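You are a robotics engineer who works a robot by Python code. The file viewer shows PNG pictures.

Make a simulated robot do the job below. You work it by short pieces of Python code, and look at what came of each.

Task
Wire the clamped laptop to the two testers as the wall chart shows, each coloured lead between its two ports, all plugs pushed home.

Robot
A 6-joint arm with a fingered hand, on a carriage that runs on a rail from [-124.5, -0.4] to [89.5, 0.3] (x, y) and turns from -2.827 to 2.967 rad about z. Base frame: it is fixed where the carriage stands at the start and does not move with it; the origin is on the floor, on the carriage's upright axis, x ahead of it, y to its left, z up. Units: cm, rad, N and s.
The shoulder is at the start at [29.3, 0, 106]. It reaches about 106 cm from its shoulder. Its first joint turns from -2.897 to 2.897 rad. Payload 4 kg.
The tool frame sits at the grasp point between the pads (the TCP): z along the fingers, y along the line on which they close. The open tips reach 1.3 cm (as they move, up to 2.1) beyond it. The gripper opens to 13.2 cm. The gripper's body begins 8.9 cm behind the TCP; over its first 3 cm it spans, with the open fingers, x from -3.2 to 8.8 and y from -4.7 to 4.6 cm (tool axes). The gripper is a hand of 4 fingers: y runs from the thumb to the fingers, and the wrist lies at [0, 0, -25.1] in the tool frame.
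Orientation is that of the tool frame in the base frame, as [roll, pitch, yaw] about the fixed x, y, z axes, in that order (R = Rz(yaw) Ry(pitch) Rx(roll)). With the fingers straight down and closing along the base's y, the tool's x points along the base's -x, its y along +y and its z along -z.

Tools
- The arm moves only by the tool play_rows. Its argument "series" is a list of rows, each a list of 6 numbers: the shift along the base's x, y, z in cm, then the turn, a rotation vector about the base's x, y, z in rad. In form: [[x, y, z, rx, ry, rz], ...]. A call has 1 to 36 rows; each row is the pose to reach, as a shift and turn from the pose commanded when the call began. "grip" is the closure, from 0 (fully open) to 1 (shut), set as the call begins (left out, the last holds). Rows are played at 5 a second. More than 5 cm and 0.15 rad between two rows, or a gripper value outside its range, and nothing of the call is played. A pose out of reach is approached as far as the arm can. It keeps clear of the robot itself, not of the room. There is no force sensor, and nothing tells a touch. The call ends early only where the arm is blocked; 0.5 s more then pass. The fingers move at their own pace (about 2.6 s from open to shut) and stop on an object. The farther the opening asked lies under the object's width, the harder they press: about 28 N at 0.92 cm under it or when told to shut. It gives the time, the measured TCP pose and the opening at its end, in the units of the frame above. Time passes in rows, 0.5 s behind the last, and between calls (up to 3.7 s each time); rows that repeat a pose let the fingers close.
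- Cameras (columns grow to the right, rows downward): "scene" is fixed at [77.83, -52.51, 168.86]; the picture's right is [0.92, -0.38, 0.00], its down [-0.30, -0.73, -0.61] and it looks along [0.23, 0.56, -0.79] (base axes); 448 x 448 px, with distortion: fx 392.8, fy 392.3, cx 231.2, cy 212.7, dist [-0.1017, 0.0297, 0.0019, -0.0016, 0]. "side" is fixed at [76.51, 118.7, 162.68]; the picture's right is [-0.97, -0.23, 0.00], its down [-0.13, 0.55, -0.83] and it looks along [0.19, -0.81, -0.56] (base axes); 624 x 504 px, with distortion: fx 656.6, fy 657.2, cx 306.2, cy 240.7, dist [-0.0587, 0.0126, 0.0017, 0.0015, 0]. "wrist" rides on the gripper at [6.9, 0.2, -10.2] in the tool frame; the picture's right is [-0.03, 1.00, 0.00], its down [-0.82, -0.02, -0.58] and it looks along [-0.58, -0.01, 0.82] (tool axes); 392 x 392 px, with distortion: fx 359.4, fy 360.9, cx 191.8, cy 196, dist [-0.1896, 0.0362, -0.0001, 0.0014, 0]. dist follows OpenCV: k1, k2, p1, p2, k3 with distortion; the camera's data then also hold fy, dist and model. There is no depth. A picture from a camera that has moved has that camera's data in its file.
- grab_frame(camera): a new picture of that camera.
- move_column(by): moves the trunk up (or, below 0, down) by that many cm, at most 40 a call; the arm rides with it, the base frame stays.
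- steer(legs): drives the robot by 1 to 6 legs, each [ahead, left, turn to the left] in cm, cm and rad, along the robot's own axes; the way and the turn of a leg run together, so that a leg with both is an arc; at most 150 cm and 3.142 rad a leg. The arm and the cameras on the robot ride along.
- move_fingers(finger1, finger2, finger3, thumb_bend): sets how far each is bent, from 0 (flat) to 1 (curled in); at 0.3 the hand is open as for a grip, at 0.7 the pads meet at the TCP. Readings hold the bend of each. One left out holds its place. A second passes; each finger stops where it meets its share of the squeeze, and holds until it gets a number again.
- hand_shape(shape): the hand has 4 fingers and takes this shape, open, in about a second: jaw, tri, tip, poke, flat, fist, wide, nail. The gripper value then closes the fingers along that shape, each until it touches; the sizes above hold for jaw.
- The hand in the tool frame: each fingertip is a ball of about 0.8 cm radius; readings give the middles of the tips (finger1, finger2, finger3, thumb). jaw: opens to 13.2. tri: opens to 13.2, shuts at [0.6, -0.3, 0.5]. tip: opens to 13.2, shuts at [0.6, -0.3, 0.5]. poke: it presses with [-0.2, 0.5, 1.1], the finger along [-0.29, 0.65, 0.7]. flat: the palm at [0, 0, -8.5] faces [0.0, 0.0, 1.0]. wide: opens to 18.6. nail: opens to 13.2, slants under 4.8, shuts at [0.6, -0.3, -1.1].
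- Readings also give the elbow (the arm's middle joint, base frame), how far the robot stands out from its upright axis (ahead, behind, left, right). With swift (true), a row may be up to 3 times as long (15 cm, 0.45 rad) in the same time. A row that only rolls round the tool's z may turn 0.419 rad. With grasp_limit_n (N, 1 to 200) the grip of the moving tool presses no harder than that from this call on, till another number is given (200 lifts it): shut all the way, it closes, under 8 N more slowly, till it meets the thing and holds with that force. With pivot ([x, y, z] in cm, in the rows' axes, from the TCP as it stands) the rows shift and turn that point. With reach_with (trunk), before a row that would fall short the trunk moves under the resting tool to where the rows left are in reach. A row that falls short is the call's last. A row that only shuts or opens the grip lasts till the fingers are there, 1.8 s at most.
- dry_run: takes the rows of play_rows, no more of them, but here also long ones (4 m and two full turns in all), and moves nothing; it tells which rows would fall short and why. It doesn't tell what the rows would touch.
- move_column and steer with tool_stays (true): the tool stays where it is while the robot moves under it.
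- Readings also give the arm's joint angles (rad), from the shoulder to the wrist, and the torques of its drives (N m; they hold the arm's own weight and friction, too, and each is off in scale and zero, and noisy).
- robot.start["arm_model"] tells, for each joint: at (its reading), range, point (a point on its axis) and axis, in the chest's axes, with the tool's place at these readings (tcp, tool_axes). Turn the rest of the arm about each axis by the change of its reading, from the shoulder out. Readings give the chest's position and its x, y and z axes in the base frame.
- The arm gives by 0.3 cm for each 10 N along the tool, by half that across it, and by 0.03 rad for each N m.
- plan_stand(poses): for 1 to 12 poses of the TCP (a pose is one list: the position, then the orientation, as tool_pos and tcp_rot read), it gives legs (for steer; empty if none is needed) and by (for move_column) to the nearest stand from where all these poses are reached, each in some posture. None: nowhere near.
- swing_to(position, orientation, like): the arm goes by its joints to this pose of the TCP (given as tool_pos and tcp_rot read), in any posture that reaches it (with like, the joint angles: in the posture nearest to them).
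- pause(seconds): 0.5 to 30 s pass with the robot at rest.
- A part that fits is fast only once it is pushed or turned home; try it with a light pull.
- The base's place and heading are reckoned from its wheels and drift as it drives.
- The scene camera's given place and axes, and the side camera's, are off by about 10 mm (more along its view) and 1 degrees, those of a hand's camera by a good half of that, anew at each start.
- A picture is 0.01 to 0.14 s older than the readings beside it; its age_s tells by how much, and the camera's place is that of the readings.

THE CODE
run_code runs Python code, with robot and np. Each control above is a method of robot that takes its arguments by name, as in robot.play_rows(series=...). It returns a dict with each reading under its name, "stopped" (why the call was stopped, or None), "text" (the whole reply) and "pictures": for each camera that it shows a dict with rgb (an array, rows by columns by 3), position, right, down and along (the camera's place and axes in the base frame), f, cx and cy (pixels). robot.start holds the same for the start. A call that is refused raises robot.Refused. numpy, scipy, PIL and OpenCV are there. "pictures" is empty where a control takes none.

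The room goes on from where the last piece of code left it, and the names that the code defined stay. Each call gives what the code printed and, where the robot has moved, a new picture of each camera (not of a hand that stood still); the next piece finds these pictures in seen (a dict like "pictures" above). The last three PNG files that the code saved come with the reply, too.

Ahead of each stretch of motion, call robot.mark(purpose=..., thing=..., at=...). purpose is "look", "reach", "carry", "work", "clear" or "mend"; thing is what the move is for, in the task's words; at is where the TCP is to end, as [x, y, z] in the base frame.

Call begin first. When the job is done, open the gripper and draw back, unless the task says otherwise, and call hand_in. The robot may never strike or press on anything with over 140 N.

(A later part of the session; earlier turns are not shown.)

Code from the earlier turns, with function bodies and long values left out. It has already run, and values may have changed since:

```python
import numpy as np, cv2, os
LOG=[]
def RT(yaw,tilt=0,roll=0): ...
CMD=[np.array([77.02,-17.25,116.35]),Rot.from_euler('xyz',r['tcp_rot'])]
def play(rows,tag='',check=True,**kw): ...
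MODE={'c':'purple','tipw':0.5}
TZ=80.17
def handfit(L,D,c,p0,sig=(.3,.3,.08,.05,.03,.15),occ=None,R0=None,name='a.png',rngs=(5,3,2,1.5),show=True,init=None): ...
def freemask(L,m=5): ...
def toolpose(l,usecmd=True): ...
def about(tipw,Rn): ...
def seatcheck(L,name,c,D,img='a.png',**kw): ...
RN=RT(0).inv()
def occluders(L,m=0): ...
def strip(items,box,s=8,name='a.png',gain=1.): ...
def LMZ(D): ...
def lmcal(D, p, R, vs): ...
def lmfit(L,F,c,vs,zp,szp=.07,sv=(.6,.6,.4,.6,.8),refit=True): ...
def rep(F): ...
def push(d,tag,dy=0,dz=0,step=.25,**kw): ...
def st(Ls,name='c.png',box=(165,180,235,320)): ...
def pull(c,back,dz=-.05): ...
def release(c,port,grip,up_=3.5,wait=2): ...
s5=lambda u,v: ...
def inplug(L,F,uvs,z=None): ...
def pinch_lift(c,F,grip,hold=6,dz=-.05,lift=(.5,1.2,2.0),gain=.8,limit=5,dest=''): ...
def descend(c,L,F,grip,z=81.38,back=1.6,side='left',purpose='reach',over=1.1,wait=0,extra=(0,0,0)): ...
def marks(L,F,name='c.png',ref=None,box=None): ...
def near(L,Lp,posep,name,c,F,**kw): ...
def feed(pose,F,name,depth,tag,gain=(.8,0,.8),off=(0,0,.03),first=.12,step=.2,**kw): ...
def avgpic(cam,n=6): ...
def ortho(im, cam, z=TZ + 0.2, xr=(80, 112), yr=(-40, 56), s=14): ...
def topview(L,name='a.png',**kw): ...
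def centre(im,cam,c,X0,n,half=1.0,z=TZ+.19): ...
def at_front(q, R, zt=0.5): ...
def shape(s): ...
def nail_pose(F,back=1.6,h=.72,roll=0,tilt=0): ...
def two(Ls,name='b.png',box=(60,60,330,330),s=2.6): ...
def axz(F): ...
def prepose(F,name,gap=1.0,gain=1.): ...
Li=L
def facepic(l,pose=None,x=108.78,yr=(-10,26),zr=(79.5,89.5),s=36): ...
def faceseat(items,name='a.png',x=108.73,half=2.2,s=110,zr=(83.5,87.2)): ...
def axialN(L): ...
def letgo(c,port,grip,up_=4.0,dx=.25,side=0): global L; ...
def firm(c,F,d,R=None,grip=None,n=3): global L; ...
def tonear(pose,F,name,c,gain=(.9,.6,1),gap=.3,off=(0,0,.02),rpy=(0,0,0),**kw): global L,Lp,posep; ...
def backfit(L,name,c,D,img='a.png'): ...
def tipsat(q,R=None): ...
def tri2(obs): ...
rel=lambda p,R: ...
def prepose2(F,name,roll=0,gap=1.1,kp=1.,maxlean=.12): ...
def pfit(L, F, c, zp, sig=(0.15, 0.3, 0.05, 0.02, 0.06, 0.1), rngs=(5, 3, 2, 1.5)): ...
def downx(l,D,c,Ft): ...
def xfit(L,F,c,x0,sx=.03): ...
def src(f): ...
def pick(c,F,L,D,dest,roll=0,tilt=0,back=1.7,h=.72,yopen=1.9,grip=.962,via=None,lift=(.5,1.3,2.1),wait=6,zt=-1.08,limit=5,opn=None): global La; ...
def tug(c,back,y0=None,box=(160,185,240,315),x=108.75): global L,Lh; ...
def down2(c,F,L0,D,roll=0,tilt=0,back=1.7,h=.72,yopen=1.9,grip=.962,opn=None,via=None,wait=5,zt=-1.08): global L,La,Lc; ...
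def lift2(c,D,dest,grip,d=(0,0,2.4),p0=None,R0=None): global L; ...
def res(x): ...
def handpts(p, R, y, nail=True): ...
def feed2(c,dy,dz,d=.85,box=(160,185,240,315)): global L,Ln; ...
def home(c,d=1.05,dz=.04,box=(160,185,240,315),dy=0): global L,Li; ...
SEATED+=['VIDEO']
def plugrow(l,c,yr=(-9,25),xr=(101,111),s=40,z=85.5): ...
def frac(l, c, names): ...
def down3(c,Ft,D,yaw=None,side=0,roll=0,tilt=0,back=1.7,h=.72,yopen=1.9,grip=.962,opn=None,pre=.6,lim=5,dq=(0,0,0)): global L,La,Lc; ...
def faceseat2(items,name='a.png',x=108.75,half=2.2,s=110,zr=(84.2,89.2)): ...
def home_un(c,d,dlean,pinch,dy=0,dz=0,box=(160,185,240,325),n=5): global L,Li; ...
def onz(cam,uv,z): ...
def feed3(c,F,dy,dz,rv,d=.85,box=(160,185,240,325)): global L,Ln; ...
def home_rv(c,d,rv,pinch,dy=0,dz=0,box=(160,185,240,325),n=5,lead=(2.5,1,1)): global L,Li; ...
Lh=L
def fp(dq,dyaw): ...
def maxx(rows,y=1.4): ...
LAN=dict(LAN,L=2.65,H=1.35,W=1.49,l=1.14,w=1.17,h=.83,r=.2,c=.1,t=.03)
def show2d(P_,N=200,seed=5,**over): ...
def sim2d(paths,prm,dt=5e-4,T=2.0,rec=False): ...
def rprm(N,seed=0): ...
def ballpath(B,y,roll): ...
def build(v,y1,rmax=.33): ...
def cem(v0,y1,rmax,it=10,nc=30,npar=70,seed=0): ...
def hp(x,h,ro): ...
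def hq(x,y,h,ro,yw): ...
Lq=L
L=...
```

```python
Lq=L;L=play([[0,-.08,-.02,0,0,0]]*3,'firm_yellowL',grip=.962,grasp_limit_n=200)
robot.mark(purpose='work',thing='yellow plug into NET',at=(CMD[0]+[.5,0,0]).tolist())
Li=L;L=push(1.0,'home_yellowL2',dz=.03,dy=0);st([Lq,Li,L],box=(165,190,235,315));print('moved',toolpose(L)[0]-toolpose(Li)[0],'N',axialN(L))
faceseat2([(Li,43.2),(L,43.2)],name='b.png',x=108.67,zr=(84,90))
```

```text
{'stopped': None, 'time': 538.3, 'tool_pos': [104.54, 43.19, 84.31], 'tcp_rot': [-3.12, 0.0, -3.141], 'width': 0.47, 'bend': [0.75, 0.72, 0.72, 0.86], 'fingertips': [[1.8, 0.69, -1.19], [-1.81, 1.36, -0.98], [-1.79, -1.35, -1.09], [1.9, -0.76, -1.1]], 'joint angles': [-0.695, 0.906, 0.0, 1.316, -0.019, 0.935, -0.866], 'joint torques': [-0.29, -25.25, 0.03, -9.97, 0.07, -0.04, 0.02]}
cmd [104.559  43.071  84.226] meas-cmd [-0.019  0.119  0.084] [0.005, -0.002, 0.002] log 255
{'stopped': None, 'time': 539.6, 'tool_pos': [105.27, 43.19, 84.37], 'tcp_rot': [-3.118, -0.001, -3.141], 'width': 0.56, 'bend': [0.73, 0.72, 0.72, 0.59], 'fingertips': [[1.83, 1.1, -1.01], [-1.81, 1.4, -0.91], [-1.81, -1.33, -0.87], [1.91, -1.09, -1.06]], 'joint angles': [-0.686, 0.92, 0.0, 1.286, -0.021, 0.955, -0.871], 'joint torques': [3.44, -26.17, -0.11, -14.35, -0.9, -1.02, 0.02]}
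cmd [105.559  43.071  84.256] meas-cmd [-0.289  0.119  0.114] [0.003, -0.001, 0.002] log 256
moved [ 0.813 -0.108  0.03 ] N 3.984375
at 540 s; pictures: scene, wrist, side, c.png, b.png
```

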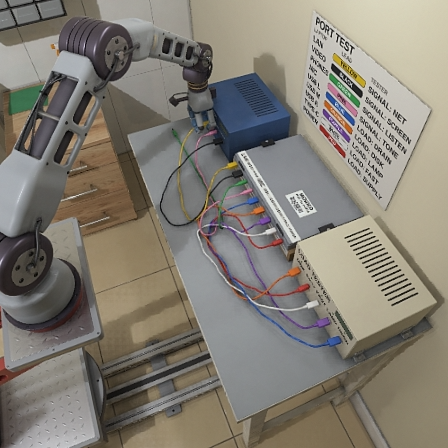

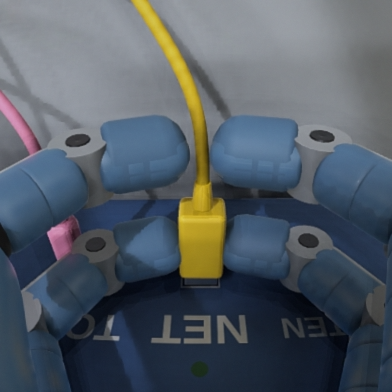

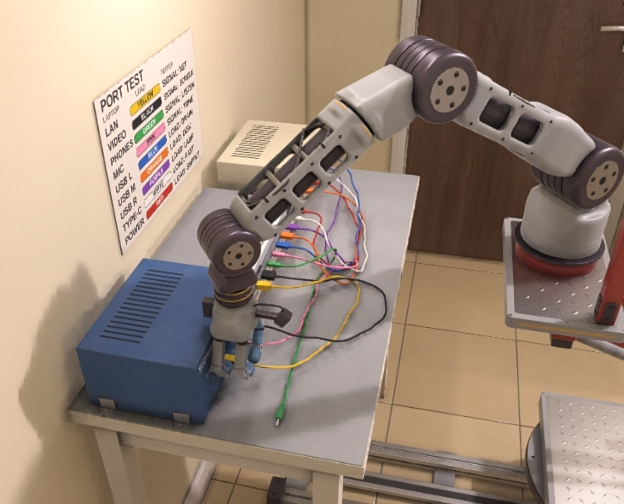

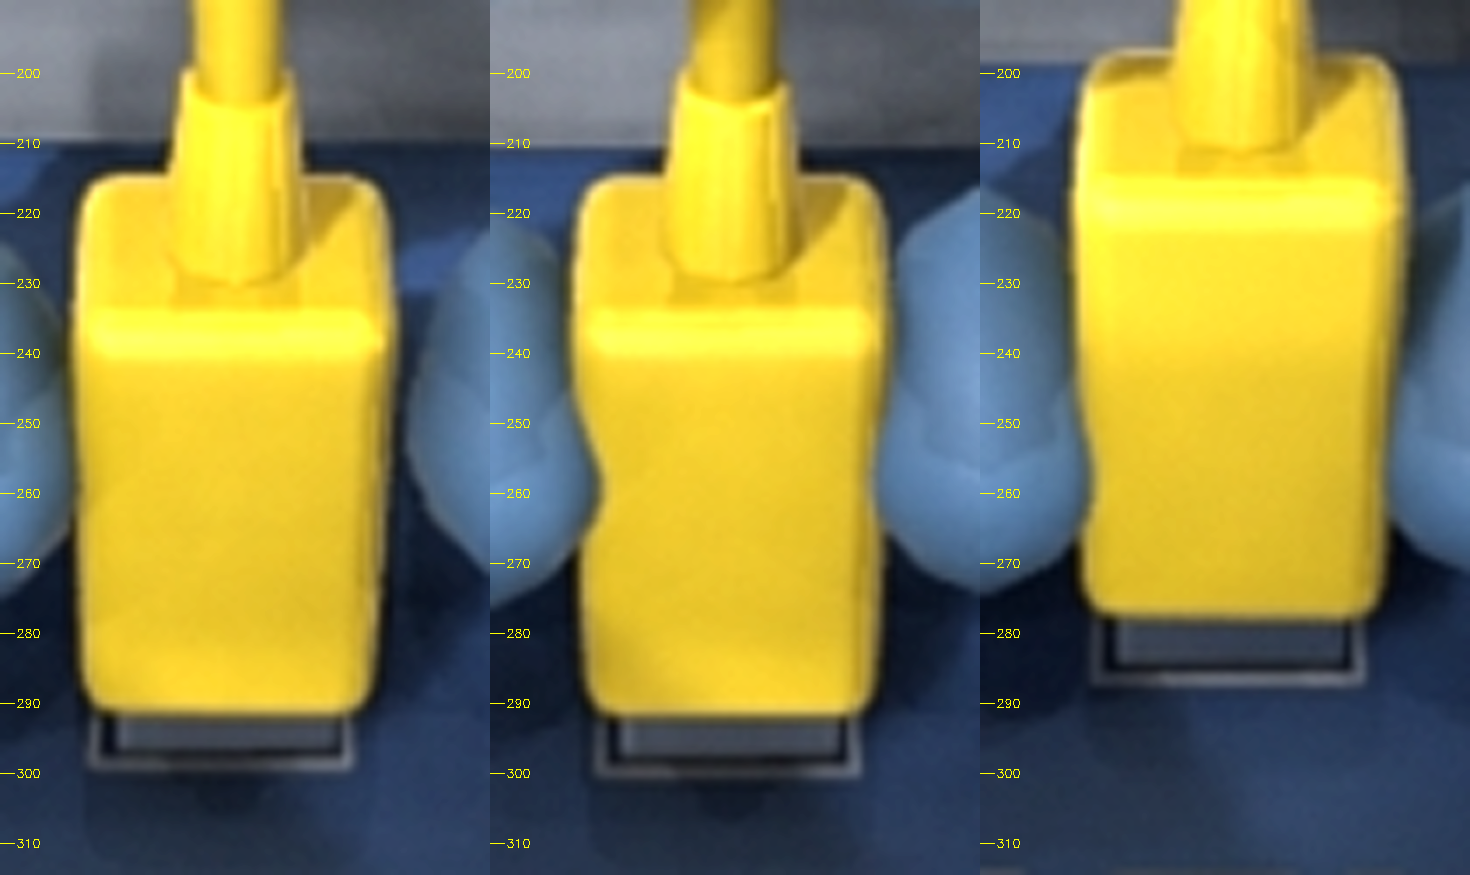

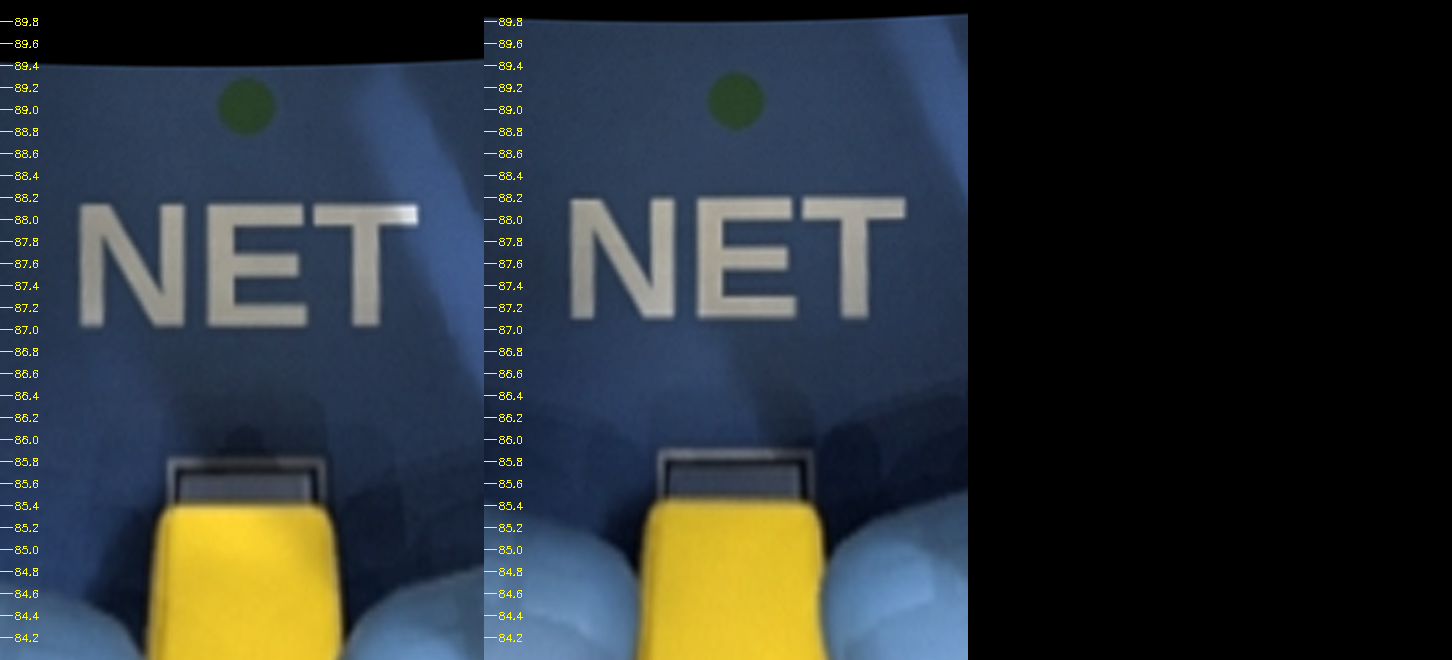

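```python
robot.mark(purpose='mend',thing='yellow plug in NET: regrip after it slipped in the fingers',at=[104.5,43.12,84.4])
Lq=L;La=play([[-.15,0,0,0,0,0],[-.25,.03,.03,0,0,0],[-.6,.03,.1,0,0,0],[-1.05,.03,.15,0,0,0]],'regrip_yellowL2',grip=.882,grasp_limit_n=200)
L=play([[0,0,0,0,0,0]],'firm_yellowL2',grip=1.0,grasp_limit_n=200)
st([Lq,La,L],box=(165,190,235,315))
def forcexy(L):
    q=L['r']['joint angles'];t=L['r']['joint torques'];p=toolpose(L)[0];rad=np.hypot(p[0]-52.15,p[1])/100;fr=-t[5]/.256;ft=t[0]/rad;a=-q[0]
    return np.round([fr*np.cos(a)+ft*np.sin(a),fr*np.sin(a)-ft*np.cos(a)],1)
for i in(128,138,215,241,242,243,252,253,256): print(i,LOG[i]['tag'],forcexy(LOG[i]))
print(forcexy(L))
```

```text
{'stopped': None, 'time': 540.9, 'tool_pos': [104.48, 43.17, 84.43], 'tcp_rot': [-3.12, -0.001, -3.139], 'width': 1.52, 'bend': [0.71, 0.72, 0.71, 0.56], 'fingertips': [[1.74, 1.57, -1.14], [-1.81, 1.38, -1.24], [-1.78, -1.49, -1.21], [1.94, -1.63, -1.09]], 'joint angles': [-0.695, 0.902, 0.0, 1.316, -0.019, 0.939, -0.866], 'joint torques': [-0.08, -26.15, -0.42, -11.17, 0.2, 0.01, 0.06]}
cmd [104.509  43.101  84.406] meas-cmd [-0.029  0.069  0.024] [0.005, -0.001, 0.004] log 257
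{'stopped': None, 'time': 542.2, 'tool_pos': [104.48, 43.14, 84.39], 'tcp_rot': [-3.12, -0.001, -3.141], 'width': 0.2, 'bend': [0.75, 0.73, 0.72, 0.62], 'fingertips': [[1.82, 0.69, -0.85], [-1.87, 1.35, -1.36], [-1.73, -1.36, -1.23], [1.86, -0.69, -0.92]], 'joint angles': [-0.695, 0.902, 0.0, 1.316, -0.019, 0.939, -0.866], 'joint torques': [0.17, -26.24, -0.01, -11.67, 0.09, -0.11, -0.03]}
cmd [104.509  43.101  84.406] meas-cmd [-0.029  0.039 -0.016] [0.005, -0.001, 0.002] log 258
128 home_pink [15.2 -0.2]
138 home_black [17.4 -0.8]
215 home_blue2b [13.2  0.1]
241 home_yellowR [12.3 -1.2]
242 home_yellowRb [14.7  0.2]
243 pull_yellow [-4.9  0.1]
252 in_yellowL [ 4.1 -0.5]
253 home_yellowL [ 5.3 -0.7]
256 home_yellowL2 [ 6.3 -1.4]
[0.5 0.1]
at 542 s; pictures: scene, wrist, side, c.png
```

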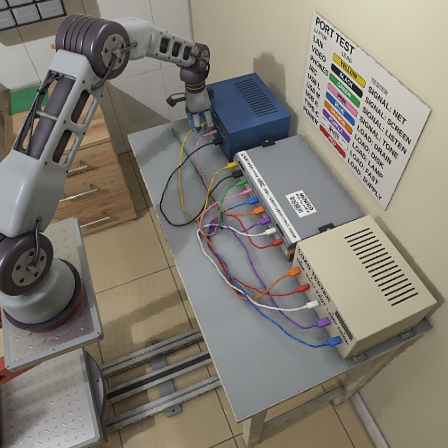

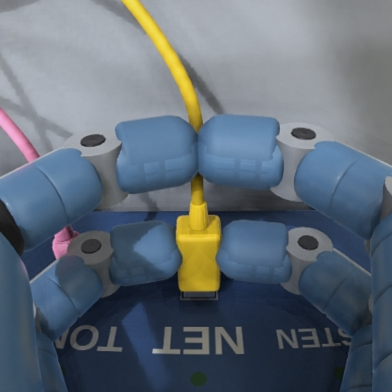

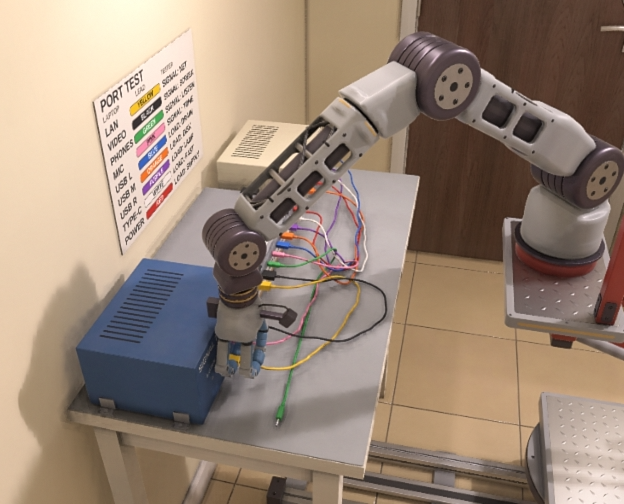

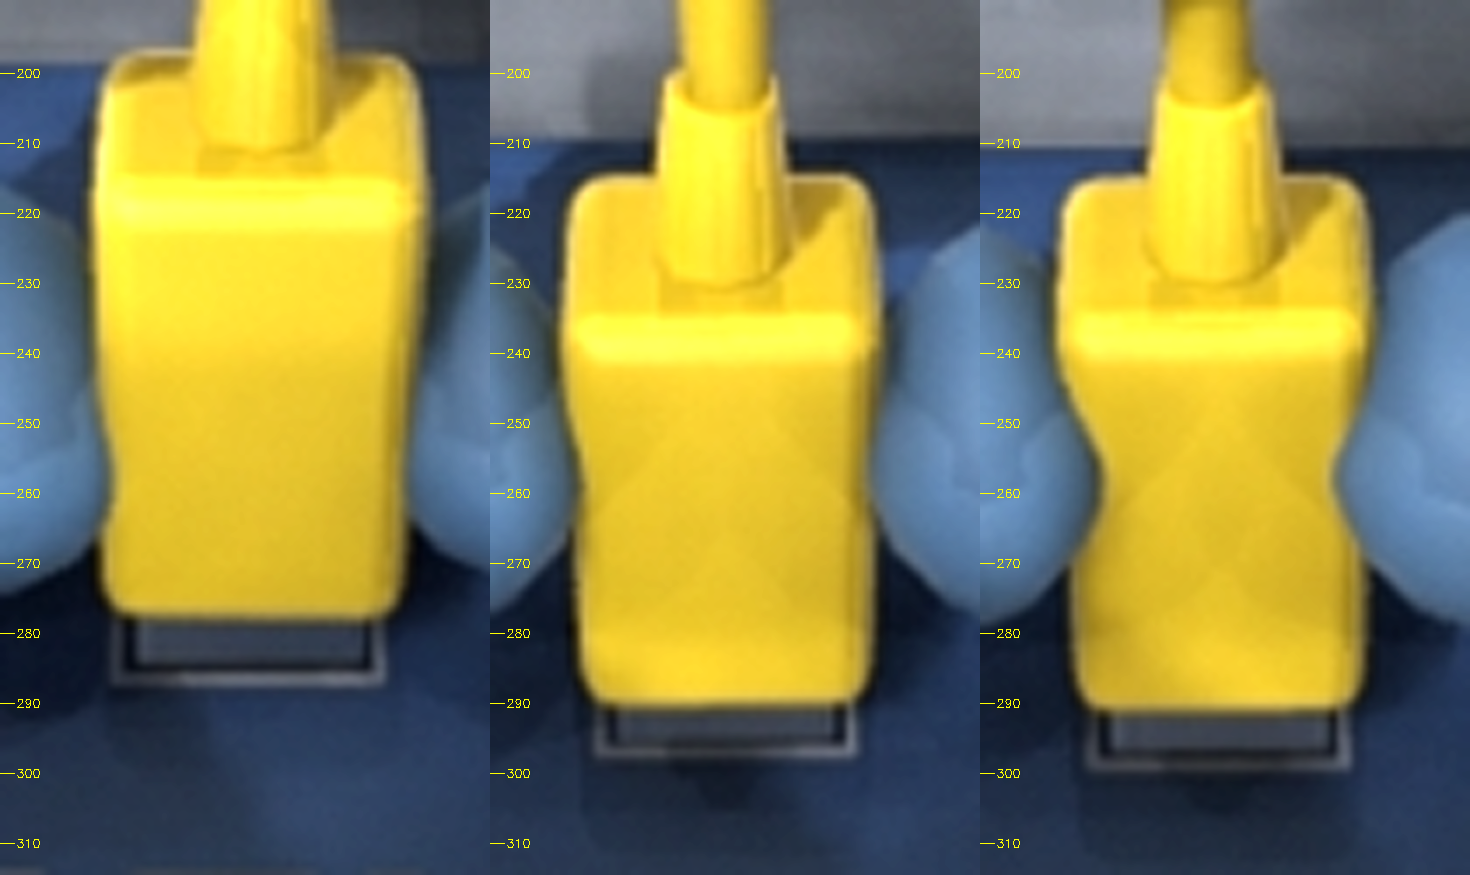

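```python
robot.mark(purpose='work',thing='yellow plug into NET',at=(CMD[0]+[.55,0,0]).tolist())
Li=L;L=push(1.0,'home_yellowL3',dz=.02,dy=.02);st([Li,L],box=(160,190,240,315));print('moved',toolpose(L)[0]-toolpose(Li)[0],forcexy(L))
faceseat2([(Li,43.2),(L,43.2)],name='b.png',x=108.67,zr=(84,90))
```

```text
{'stopped': None, 'time': 543.5, 'tool_pos': [105.11, 43.13, 84.41], 'tcp_rot': [-3.119, -0.007, -3.14], 'width': 0.11, 'bend': [0.75, 0.73, 0.72, 0.62], 'fingertips': [[1.75, 0.57, -1.06], [-1.89, 1.26, -1.17], [-1.73, -1.36, -1.23], [1.86, -0.67, -1.04]], 'joint angles': [-0.689, 0.916, 0.0, 1.29, -0.017, 0.956, -0.871], 'joint torques': [6.21, -27.54, -0.14, -18.26, -1.35, -2.26, -0.06]}
cmd [105.509  43.121  84.426] meas-cmd [-0.399  0.009 -0.016] [0.004, 0.005, 0.003] log 259
moved [ 0.556  0.002 -0.045] [12.6 -1.4]
at 544 s; pictures: scene, wrist, side, c.png, b.png
```

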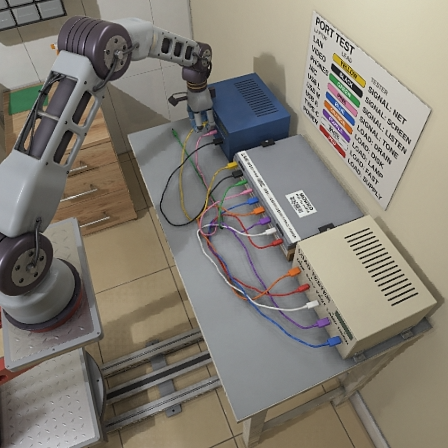

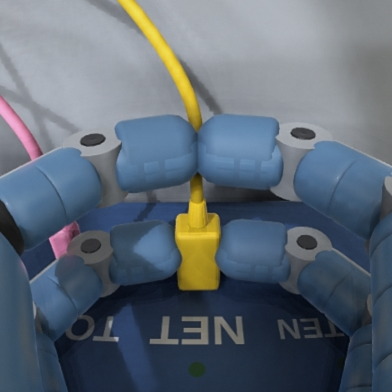

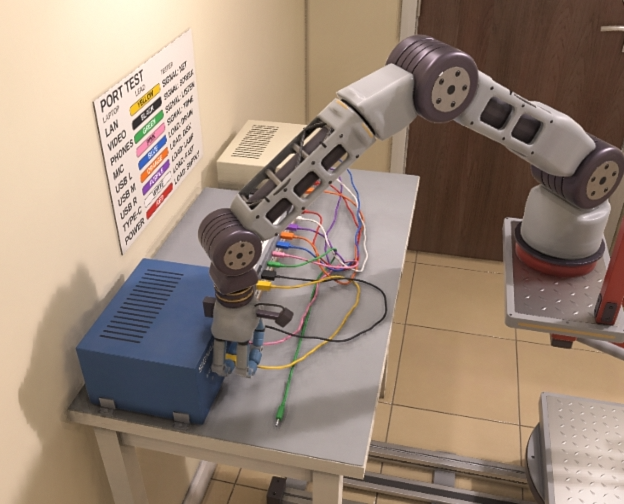

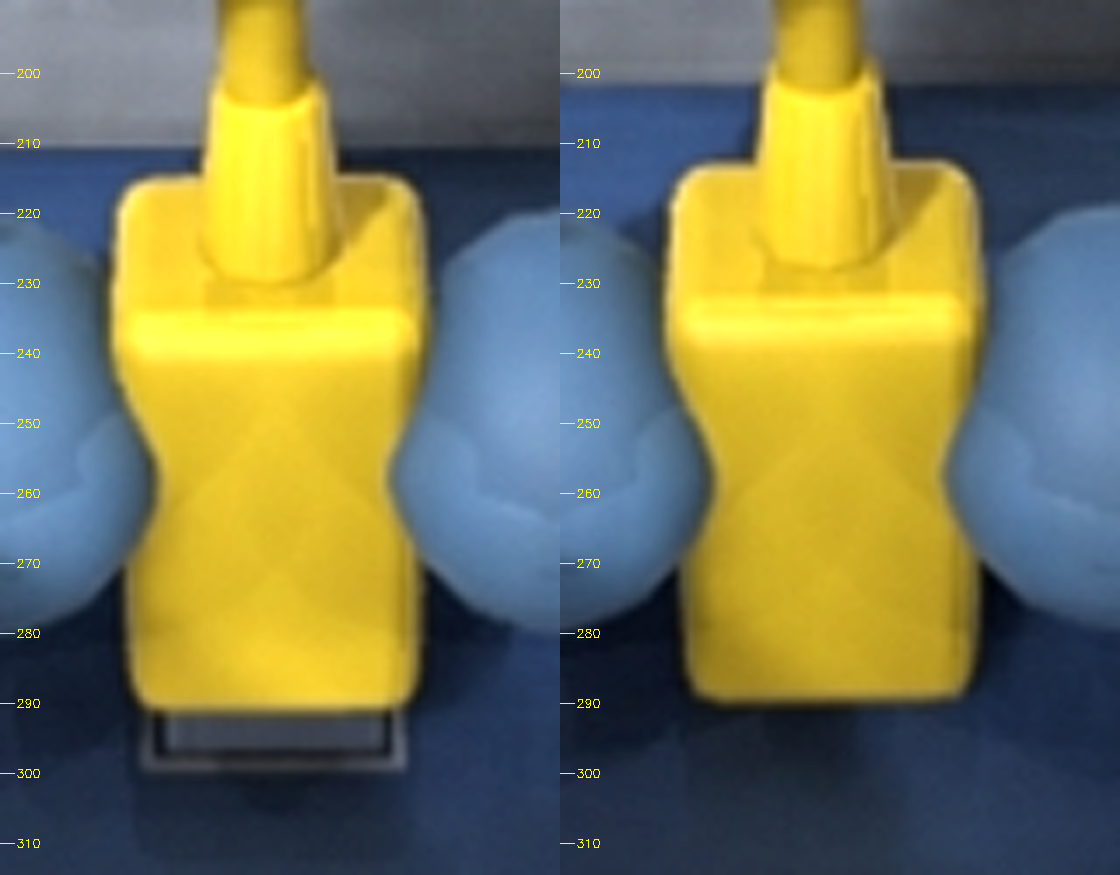

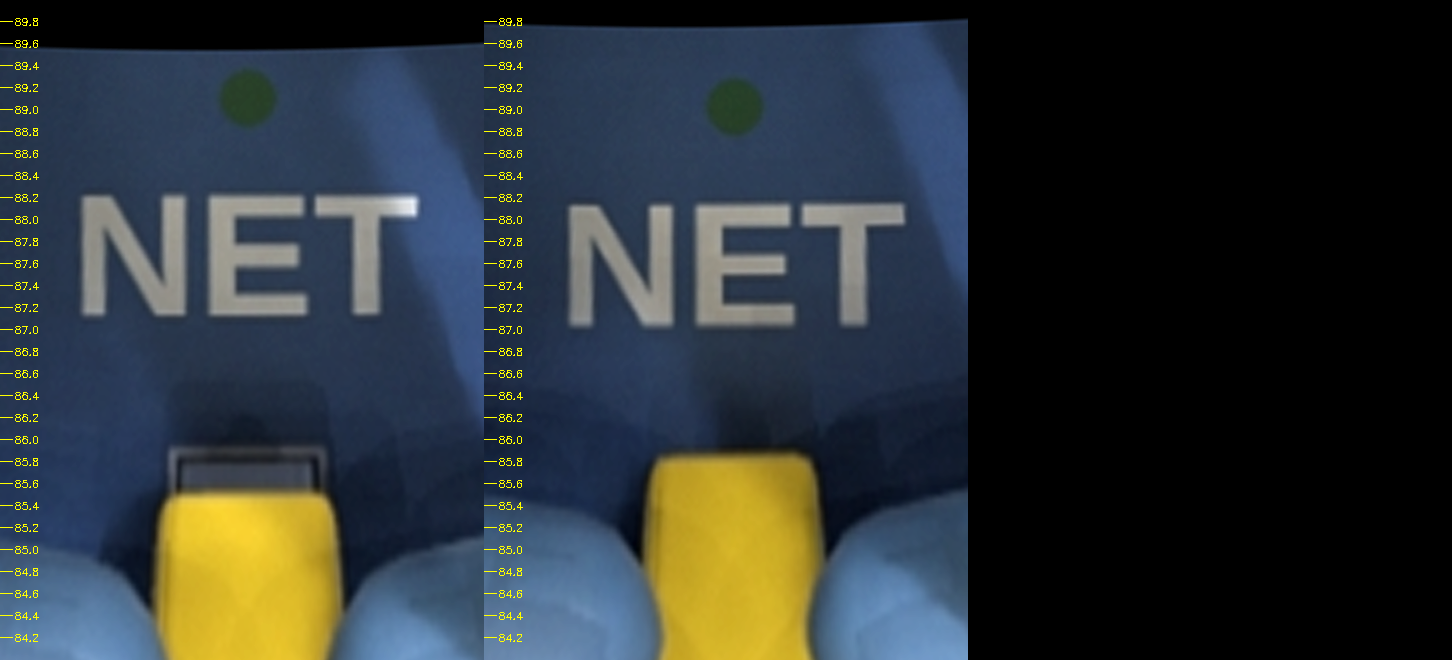

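```python
Li=L;L=play([[.1,.02,0,0,0,0],[.2,.03,0,0,0,0]],'home_yellowL4');print(forcexy(L),toolpose(L)[0]-toolpose(Li)[0])
tug('yellow',.9,box=(160,190,240,315));print(forcexy(L))
faceseat2([(Li,43.2),(Lh,43.2),(L,43.2)],name='b.png',x=108.67,zr=(84.6,88.6))
```

```text
{'stopped': None, 'time': 544.2, 'tool_pos': [105.13, 43.14, 84.4], 'tcp_rot': [-3.118, -0.004, 3.141], 'width': 0.11, 'bend': [0.75, 0.73, 0.72, 0.62], 'fingertips': [[1.75, 0.57, -1.06], [-1.89, 1.26, -1.17], [-1.73, -1.36, -1.23], [1.86, -0.67, -1.04]], 'joint angles': [-0.689, 0.916, 0.0, 1.29, -0.019, 0.956, -0.869], 'joint torques': [5.97, -27.52, -0.61, -20.12, -1.63, -3.0, -0.01]}
cmd [105.709  43.151  84.426] meas-cmd [-0.579 -0.011 -0.026] [0.003, 0.002, 0.001] log 260
[14.6  0.7] [ 0.025 -0.011 -0.004]
{'stopped': None, 'time': 545.1, 'tool_pos': [105.13, 43.09, 84.46], 'tcp_rot': [-3.122, 0.0, 3.14], 'width': 0.13, 'bend': [0.75, 0.73, 0.72, 0.62], 'fingertips': [[1.75, 0.57, -1.06], [-1.82, 1.27, -1.19], [-1.76, -1.34, -1.22], [1.86, -0.67, -1.04]], 'joint angles': [-0.691, 0.909, 0.0, 1.302, -0.019, 0.944, -0.869], 'joint torques': [-2.22, -25.81, -0.12, -8.4, 0.51, 0.92, 0.04]}
cmd [104.809  43.151  84.426] meas-cmd [ 0.321 -0.061  0.034] [0.007, -0.002, -0.0] log 261
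N -3.59375
[-4.8  0.2]
at 545 s; pictures: scene, wrist, side, c.png, b.png
```

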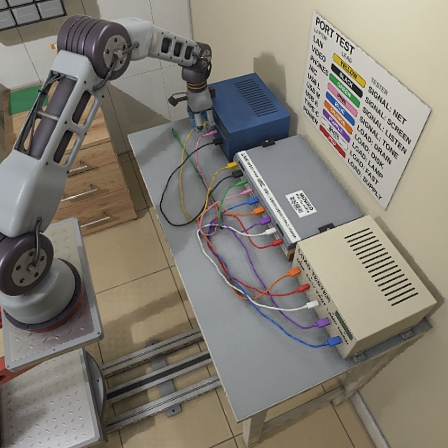

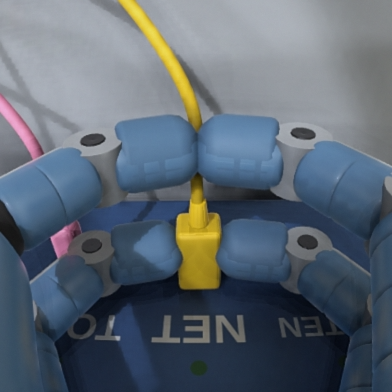

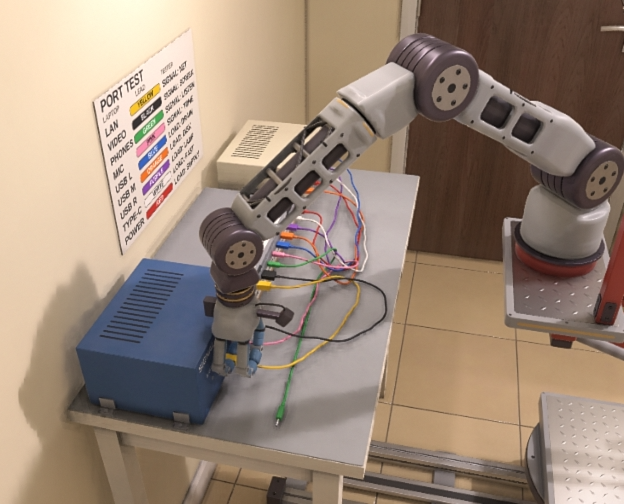

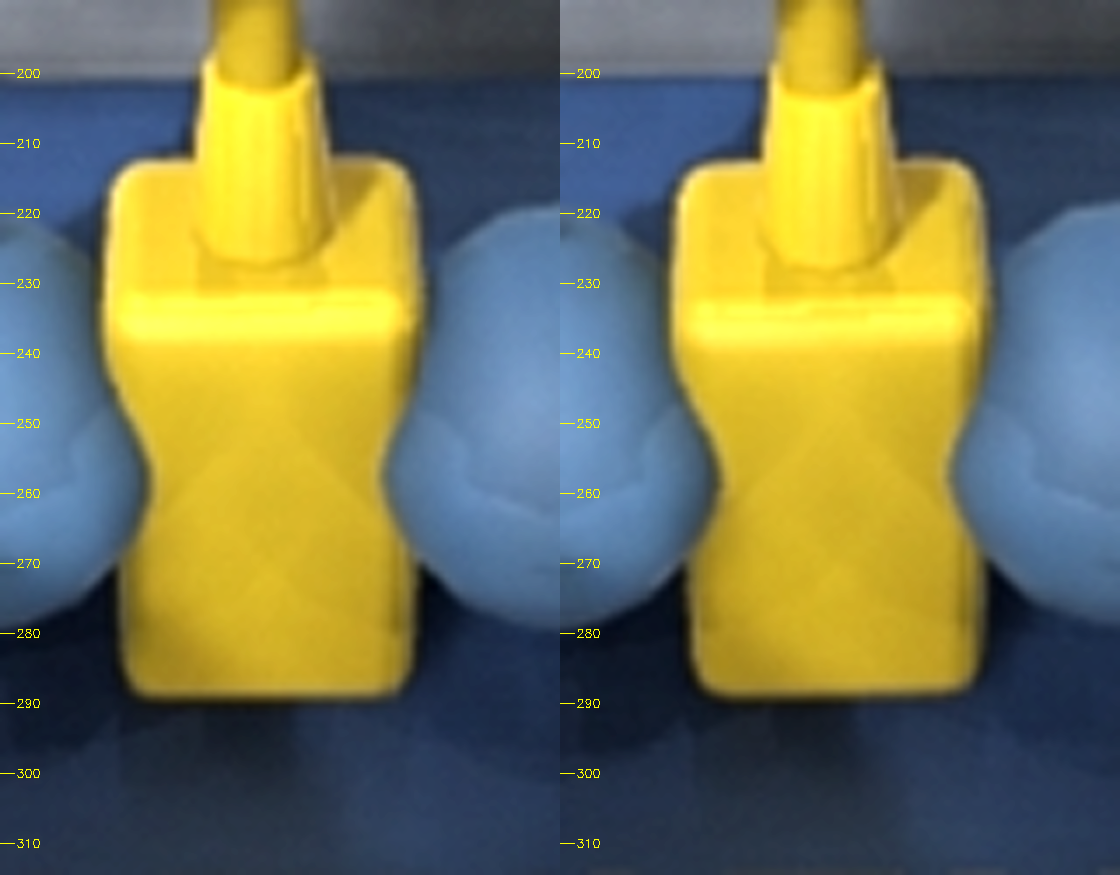

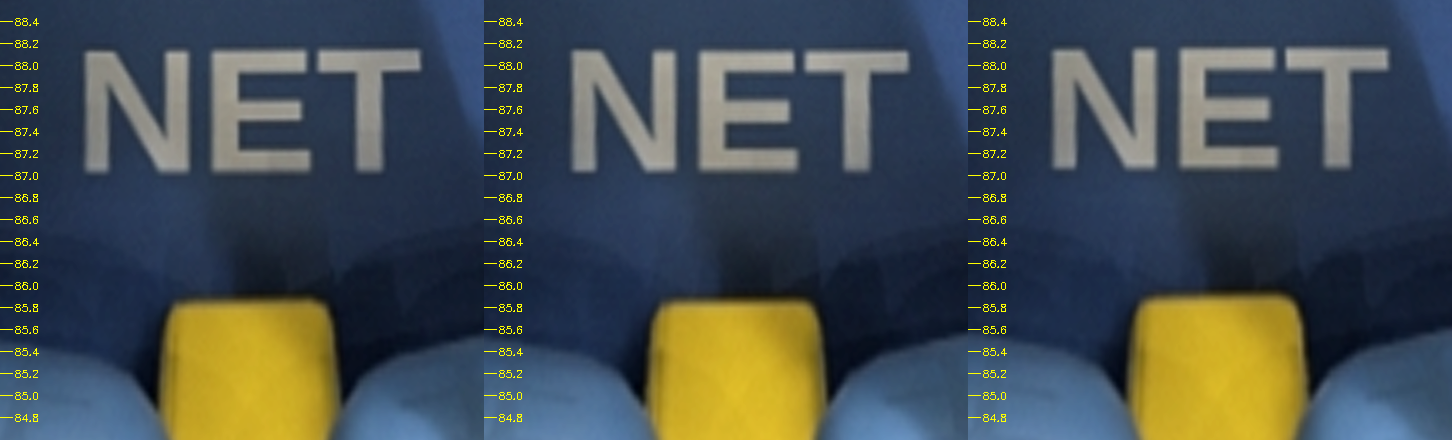

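```python
letgo('yellow','NET',.868,up_=4.2,dx=.3,side=.4)
SEATED.append('NET');topview(L,'b.png',s=30,yr=(22,57),xr=(86,110))
```

```text
{'stopped': None, 'time': 546.9, 'tool_pos': [103.63, 43.64, 88.74], 'tcp_rot': [-3.122, -0.002, 3.14], 'width': 1.75, 'bend': [0.7, 0.7, 0.7, 0.55], 'fingertips': [[1.8, 1.67, -0.99], [-1.84, 1.73, -0.99], [-1.77, -1.75, -1.09], [1.91, -1.58, -1.12]], 'joint angles': [-0.709, 0.838, 0.0, 1.319, -0.017, 0.998, -0.852], 'joint torques': [-0.15, -24.71, -0.15, -11.92, 0.07, 0.04, -0.01]}
cmd [103.609  43.551  88.626] meas-cmd [0.021 0.089 0.114] [0.007, 0.0, -0.0] log 262
at 547 s; pictures: scene, wrist, side, a.png, c.png, b.png
```

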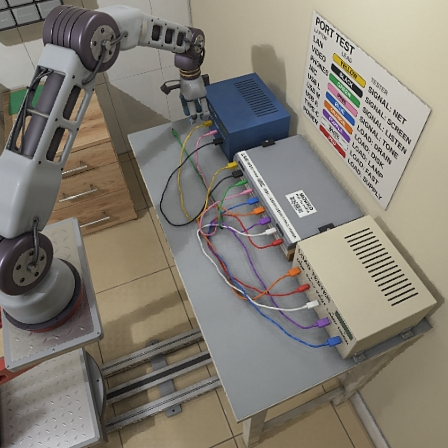

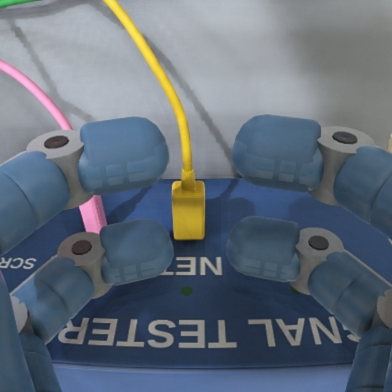

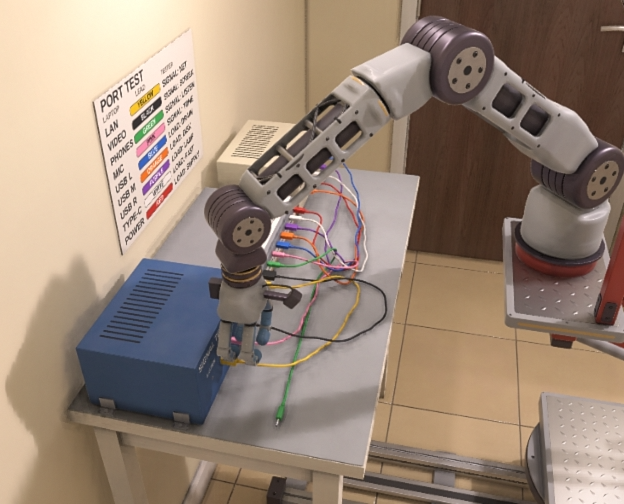

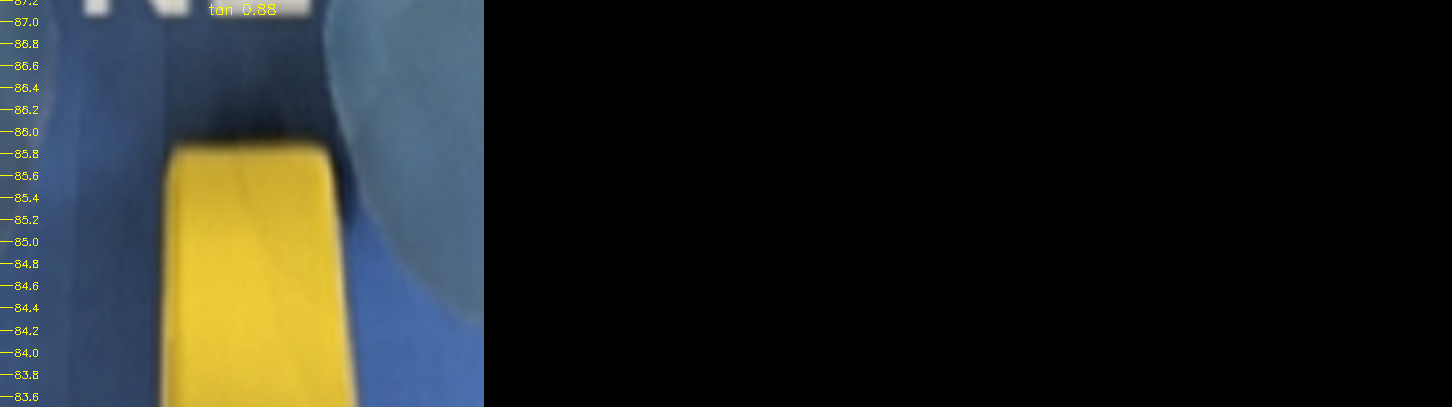

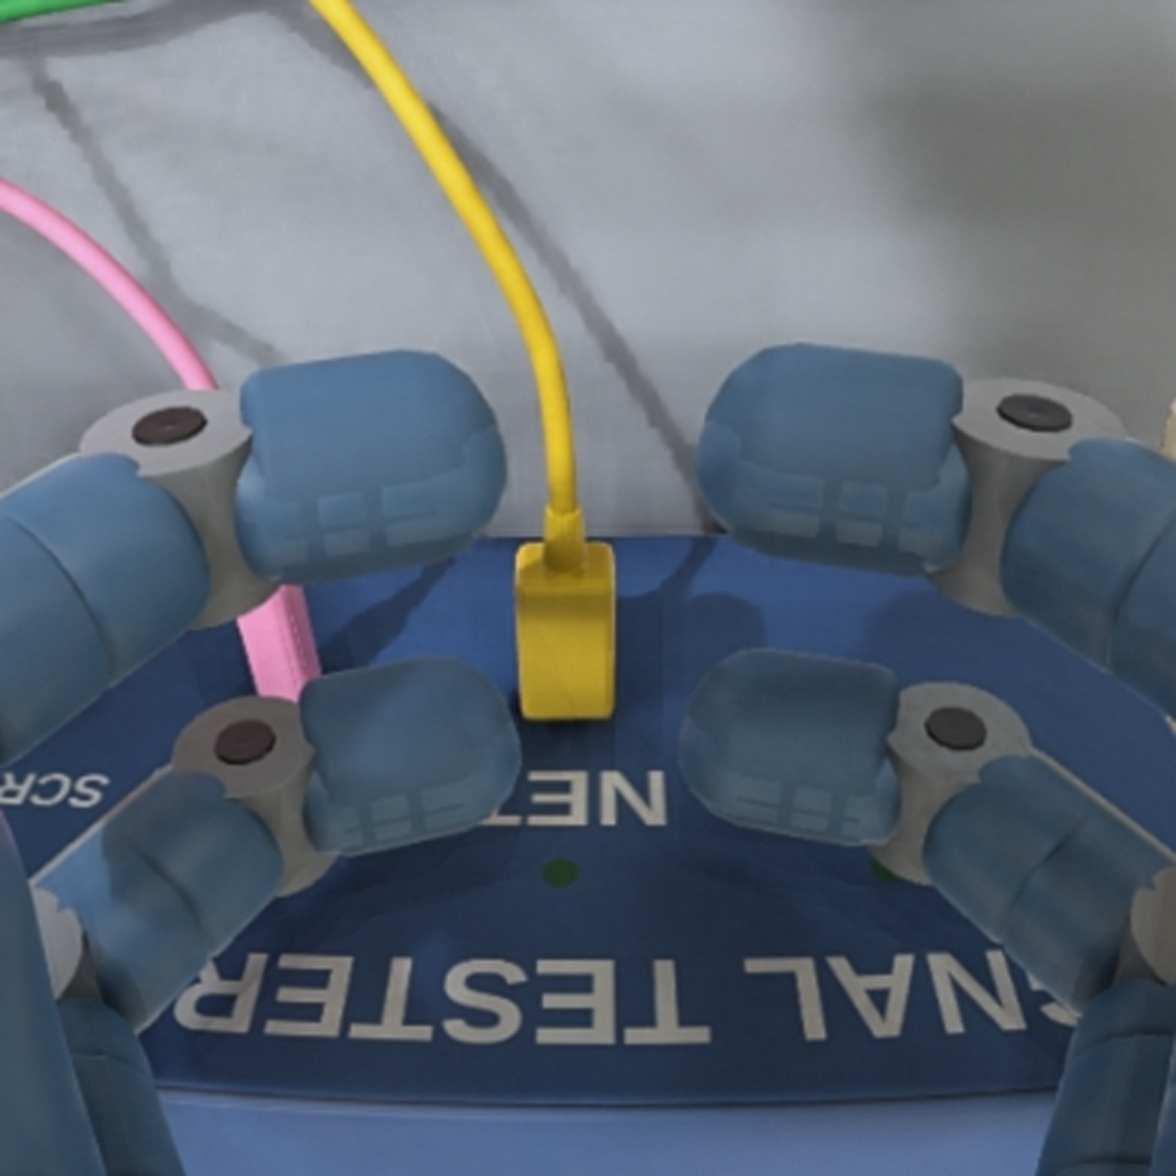

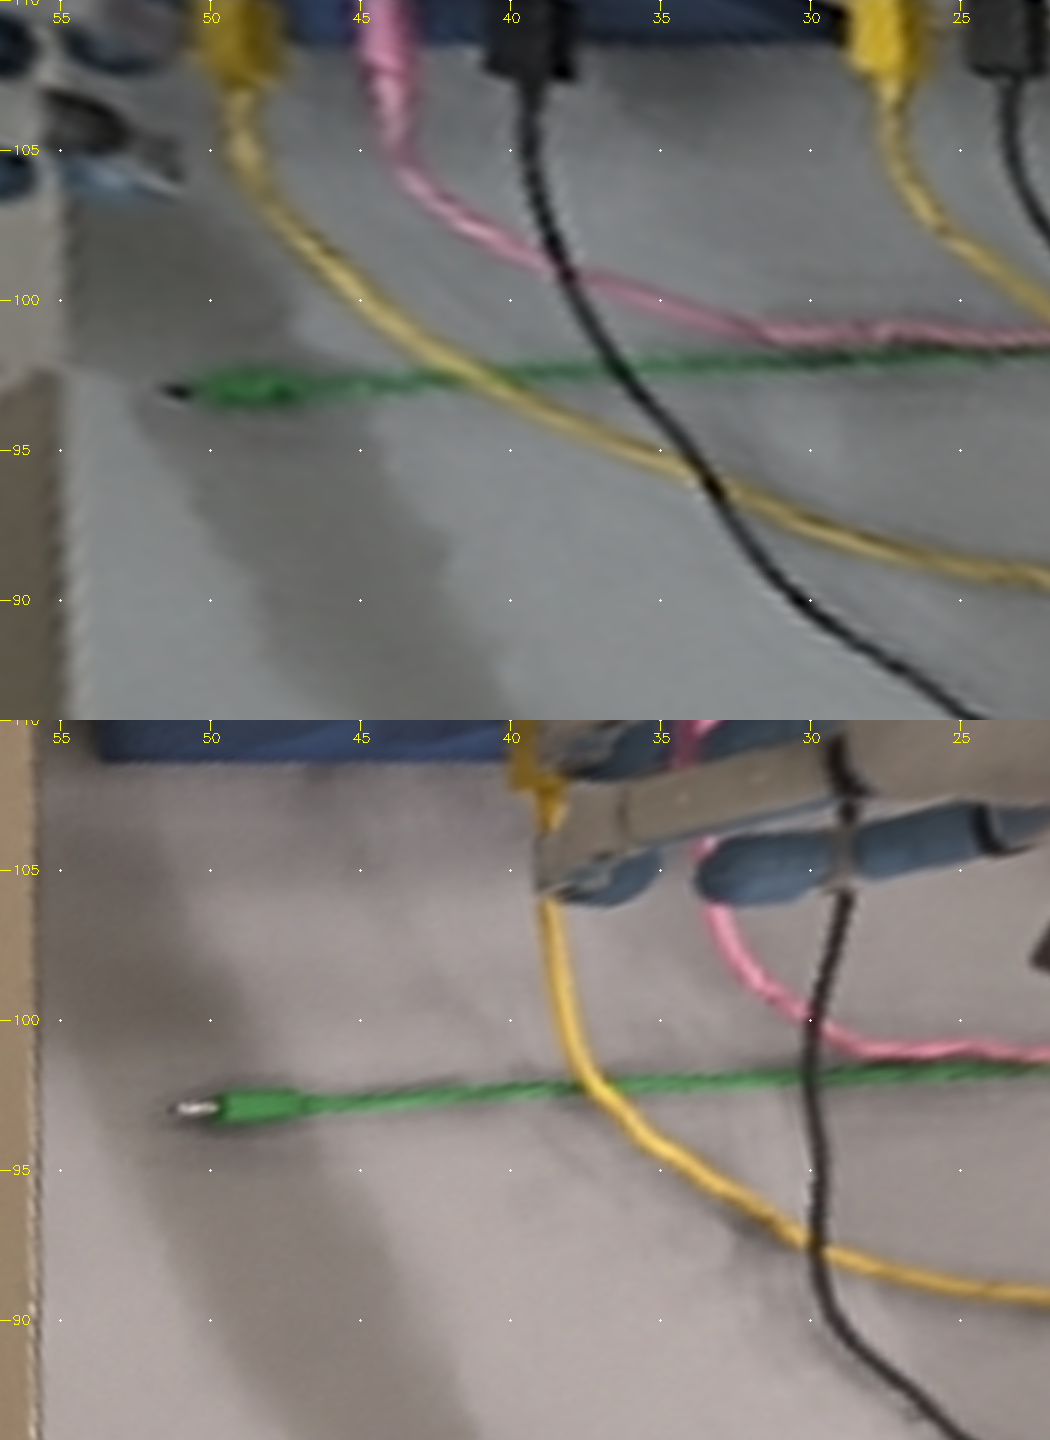

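```python
topview(L,'a.png',s=36,yr=(-8,28),xr=(88,108),z=TZ+1.5)
for i in range(118,131): 
    l=LOG[i];print(i,l['tag'],np.round(l['cmd'][0],2),l['r']['width'],np.array(l['r']['fingertips'])[:,1],np.round((l['cmd'][1]*RT(0).inv()).as_euler('xyz'),3),forcexy(l))
```

```text
118 pull_green [105.06  15.4   85.1 ] 0.37 [ 0.42  0.95 -1.12 -0.61] [-0.12   0.035  0.01 ] [-4.3  1.3]
119 off_green [103.86  15.8   89.1 ] 1.7 [ 1.72  1.73 -1.71 -1.67] [-0.12   0.035  0.01 ] [-0.6  0.3]
120 hover_pinkL [99.65 27.53 82.59] 1.7 [ 1.72  1.73 -1.71 -1.67] [0.   0.   1.74] [0.3 0.8]
121 down_pink [99.68 27.23 80.15] 1.7 [ 1.72  1.73 -1.71 -1.67] [0.2   0.    1.787] [-0.3  0.1]
122 lift_pink [99.68 27.23 82.25] 0.41 [ 0.75  0.99 -0.97 -0.89] [0.2   0.    1.787] [-0.9  0.2]
123 level_pink [99.68 27.23 80.25] 0.33 [ 1.03  1.08 -0.97 -0.86] [0.2   0.    1.787] [1.7 0.5]
124 firm_pinkL [99.68 27.53 82.65] 0.13 [ 0.53  1.08 -0.97 -0.59] [0.2   0.    1.787] [-0.5 -0.8]
125 pre_pinkL [102.38  38.6   85.03] 0.0 [ 0.53  0.98 -0.98 -0.47] [ 0.    -0.001 -0.001] [-0.   0.8]
126 near_pink [103.61  38.44  84.87] 0.0 [ 0.53  0.98 -0.98 -0.47] [-0.    -0.008  0.004] [-0.1  0.9]
127 in_pink [104.56  38.42  84.89] 0.0 [ 0.53  0.98 -0.98 -0.47] [-0.    -0.008  0.004] [ 5.9 -0.8]
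128 home_pink [105.81  38.42  84.95] 0.0 [ 0.53  0.98 -0.98 -0.47] [-0.    -0.008  0.004] [15.2 -0.2]
129 pull_pink [104.99  38.42  84.95] 0.0 [ 0.53  1.09 -0.98 -0.47] [-0.    -0.008  0.004] [-4.3 -0.8]
130 off_pink [103.79  38.42  88.15] 1.69 [ 1.61  1.66 -1.65 -1.72] [-0.    -0.008  0.004] [-0.1  0.1]
at 547 s; pictures: a.png
```

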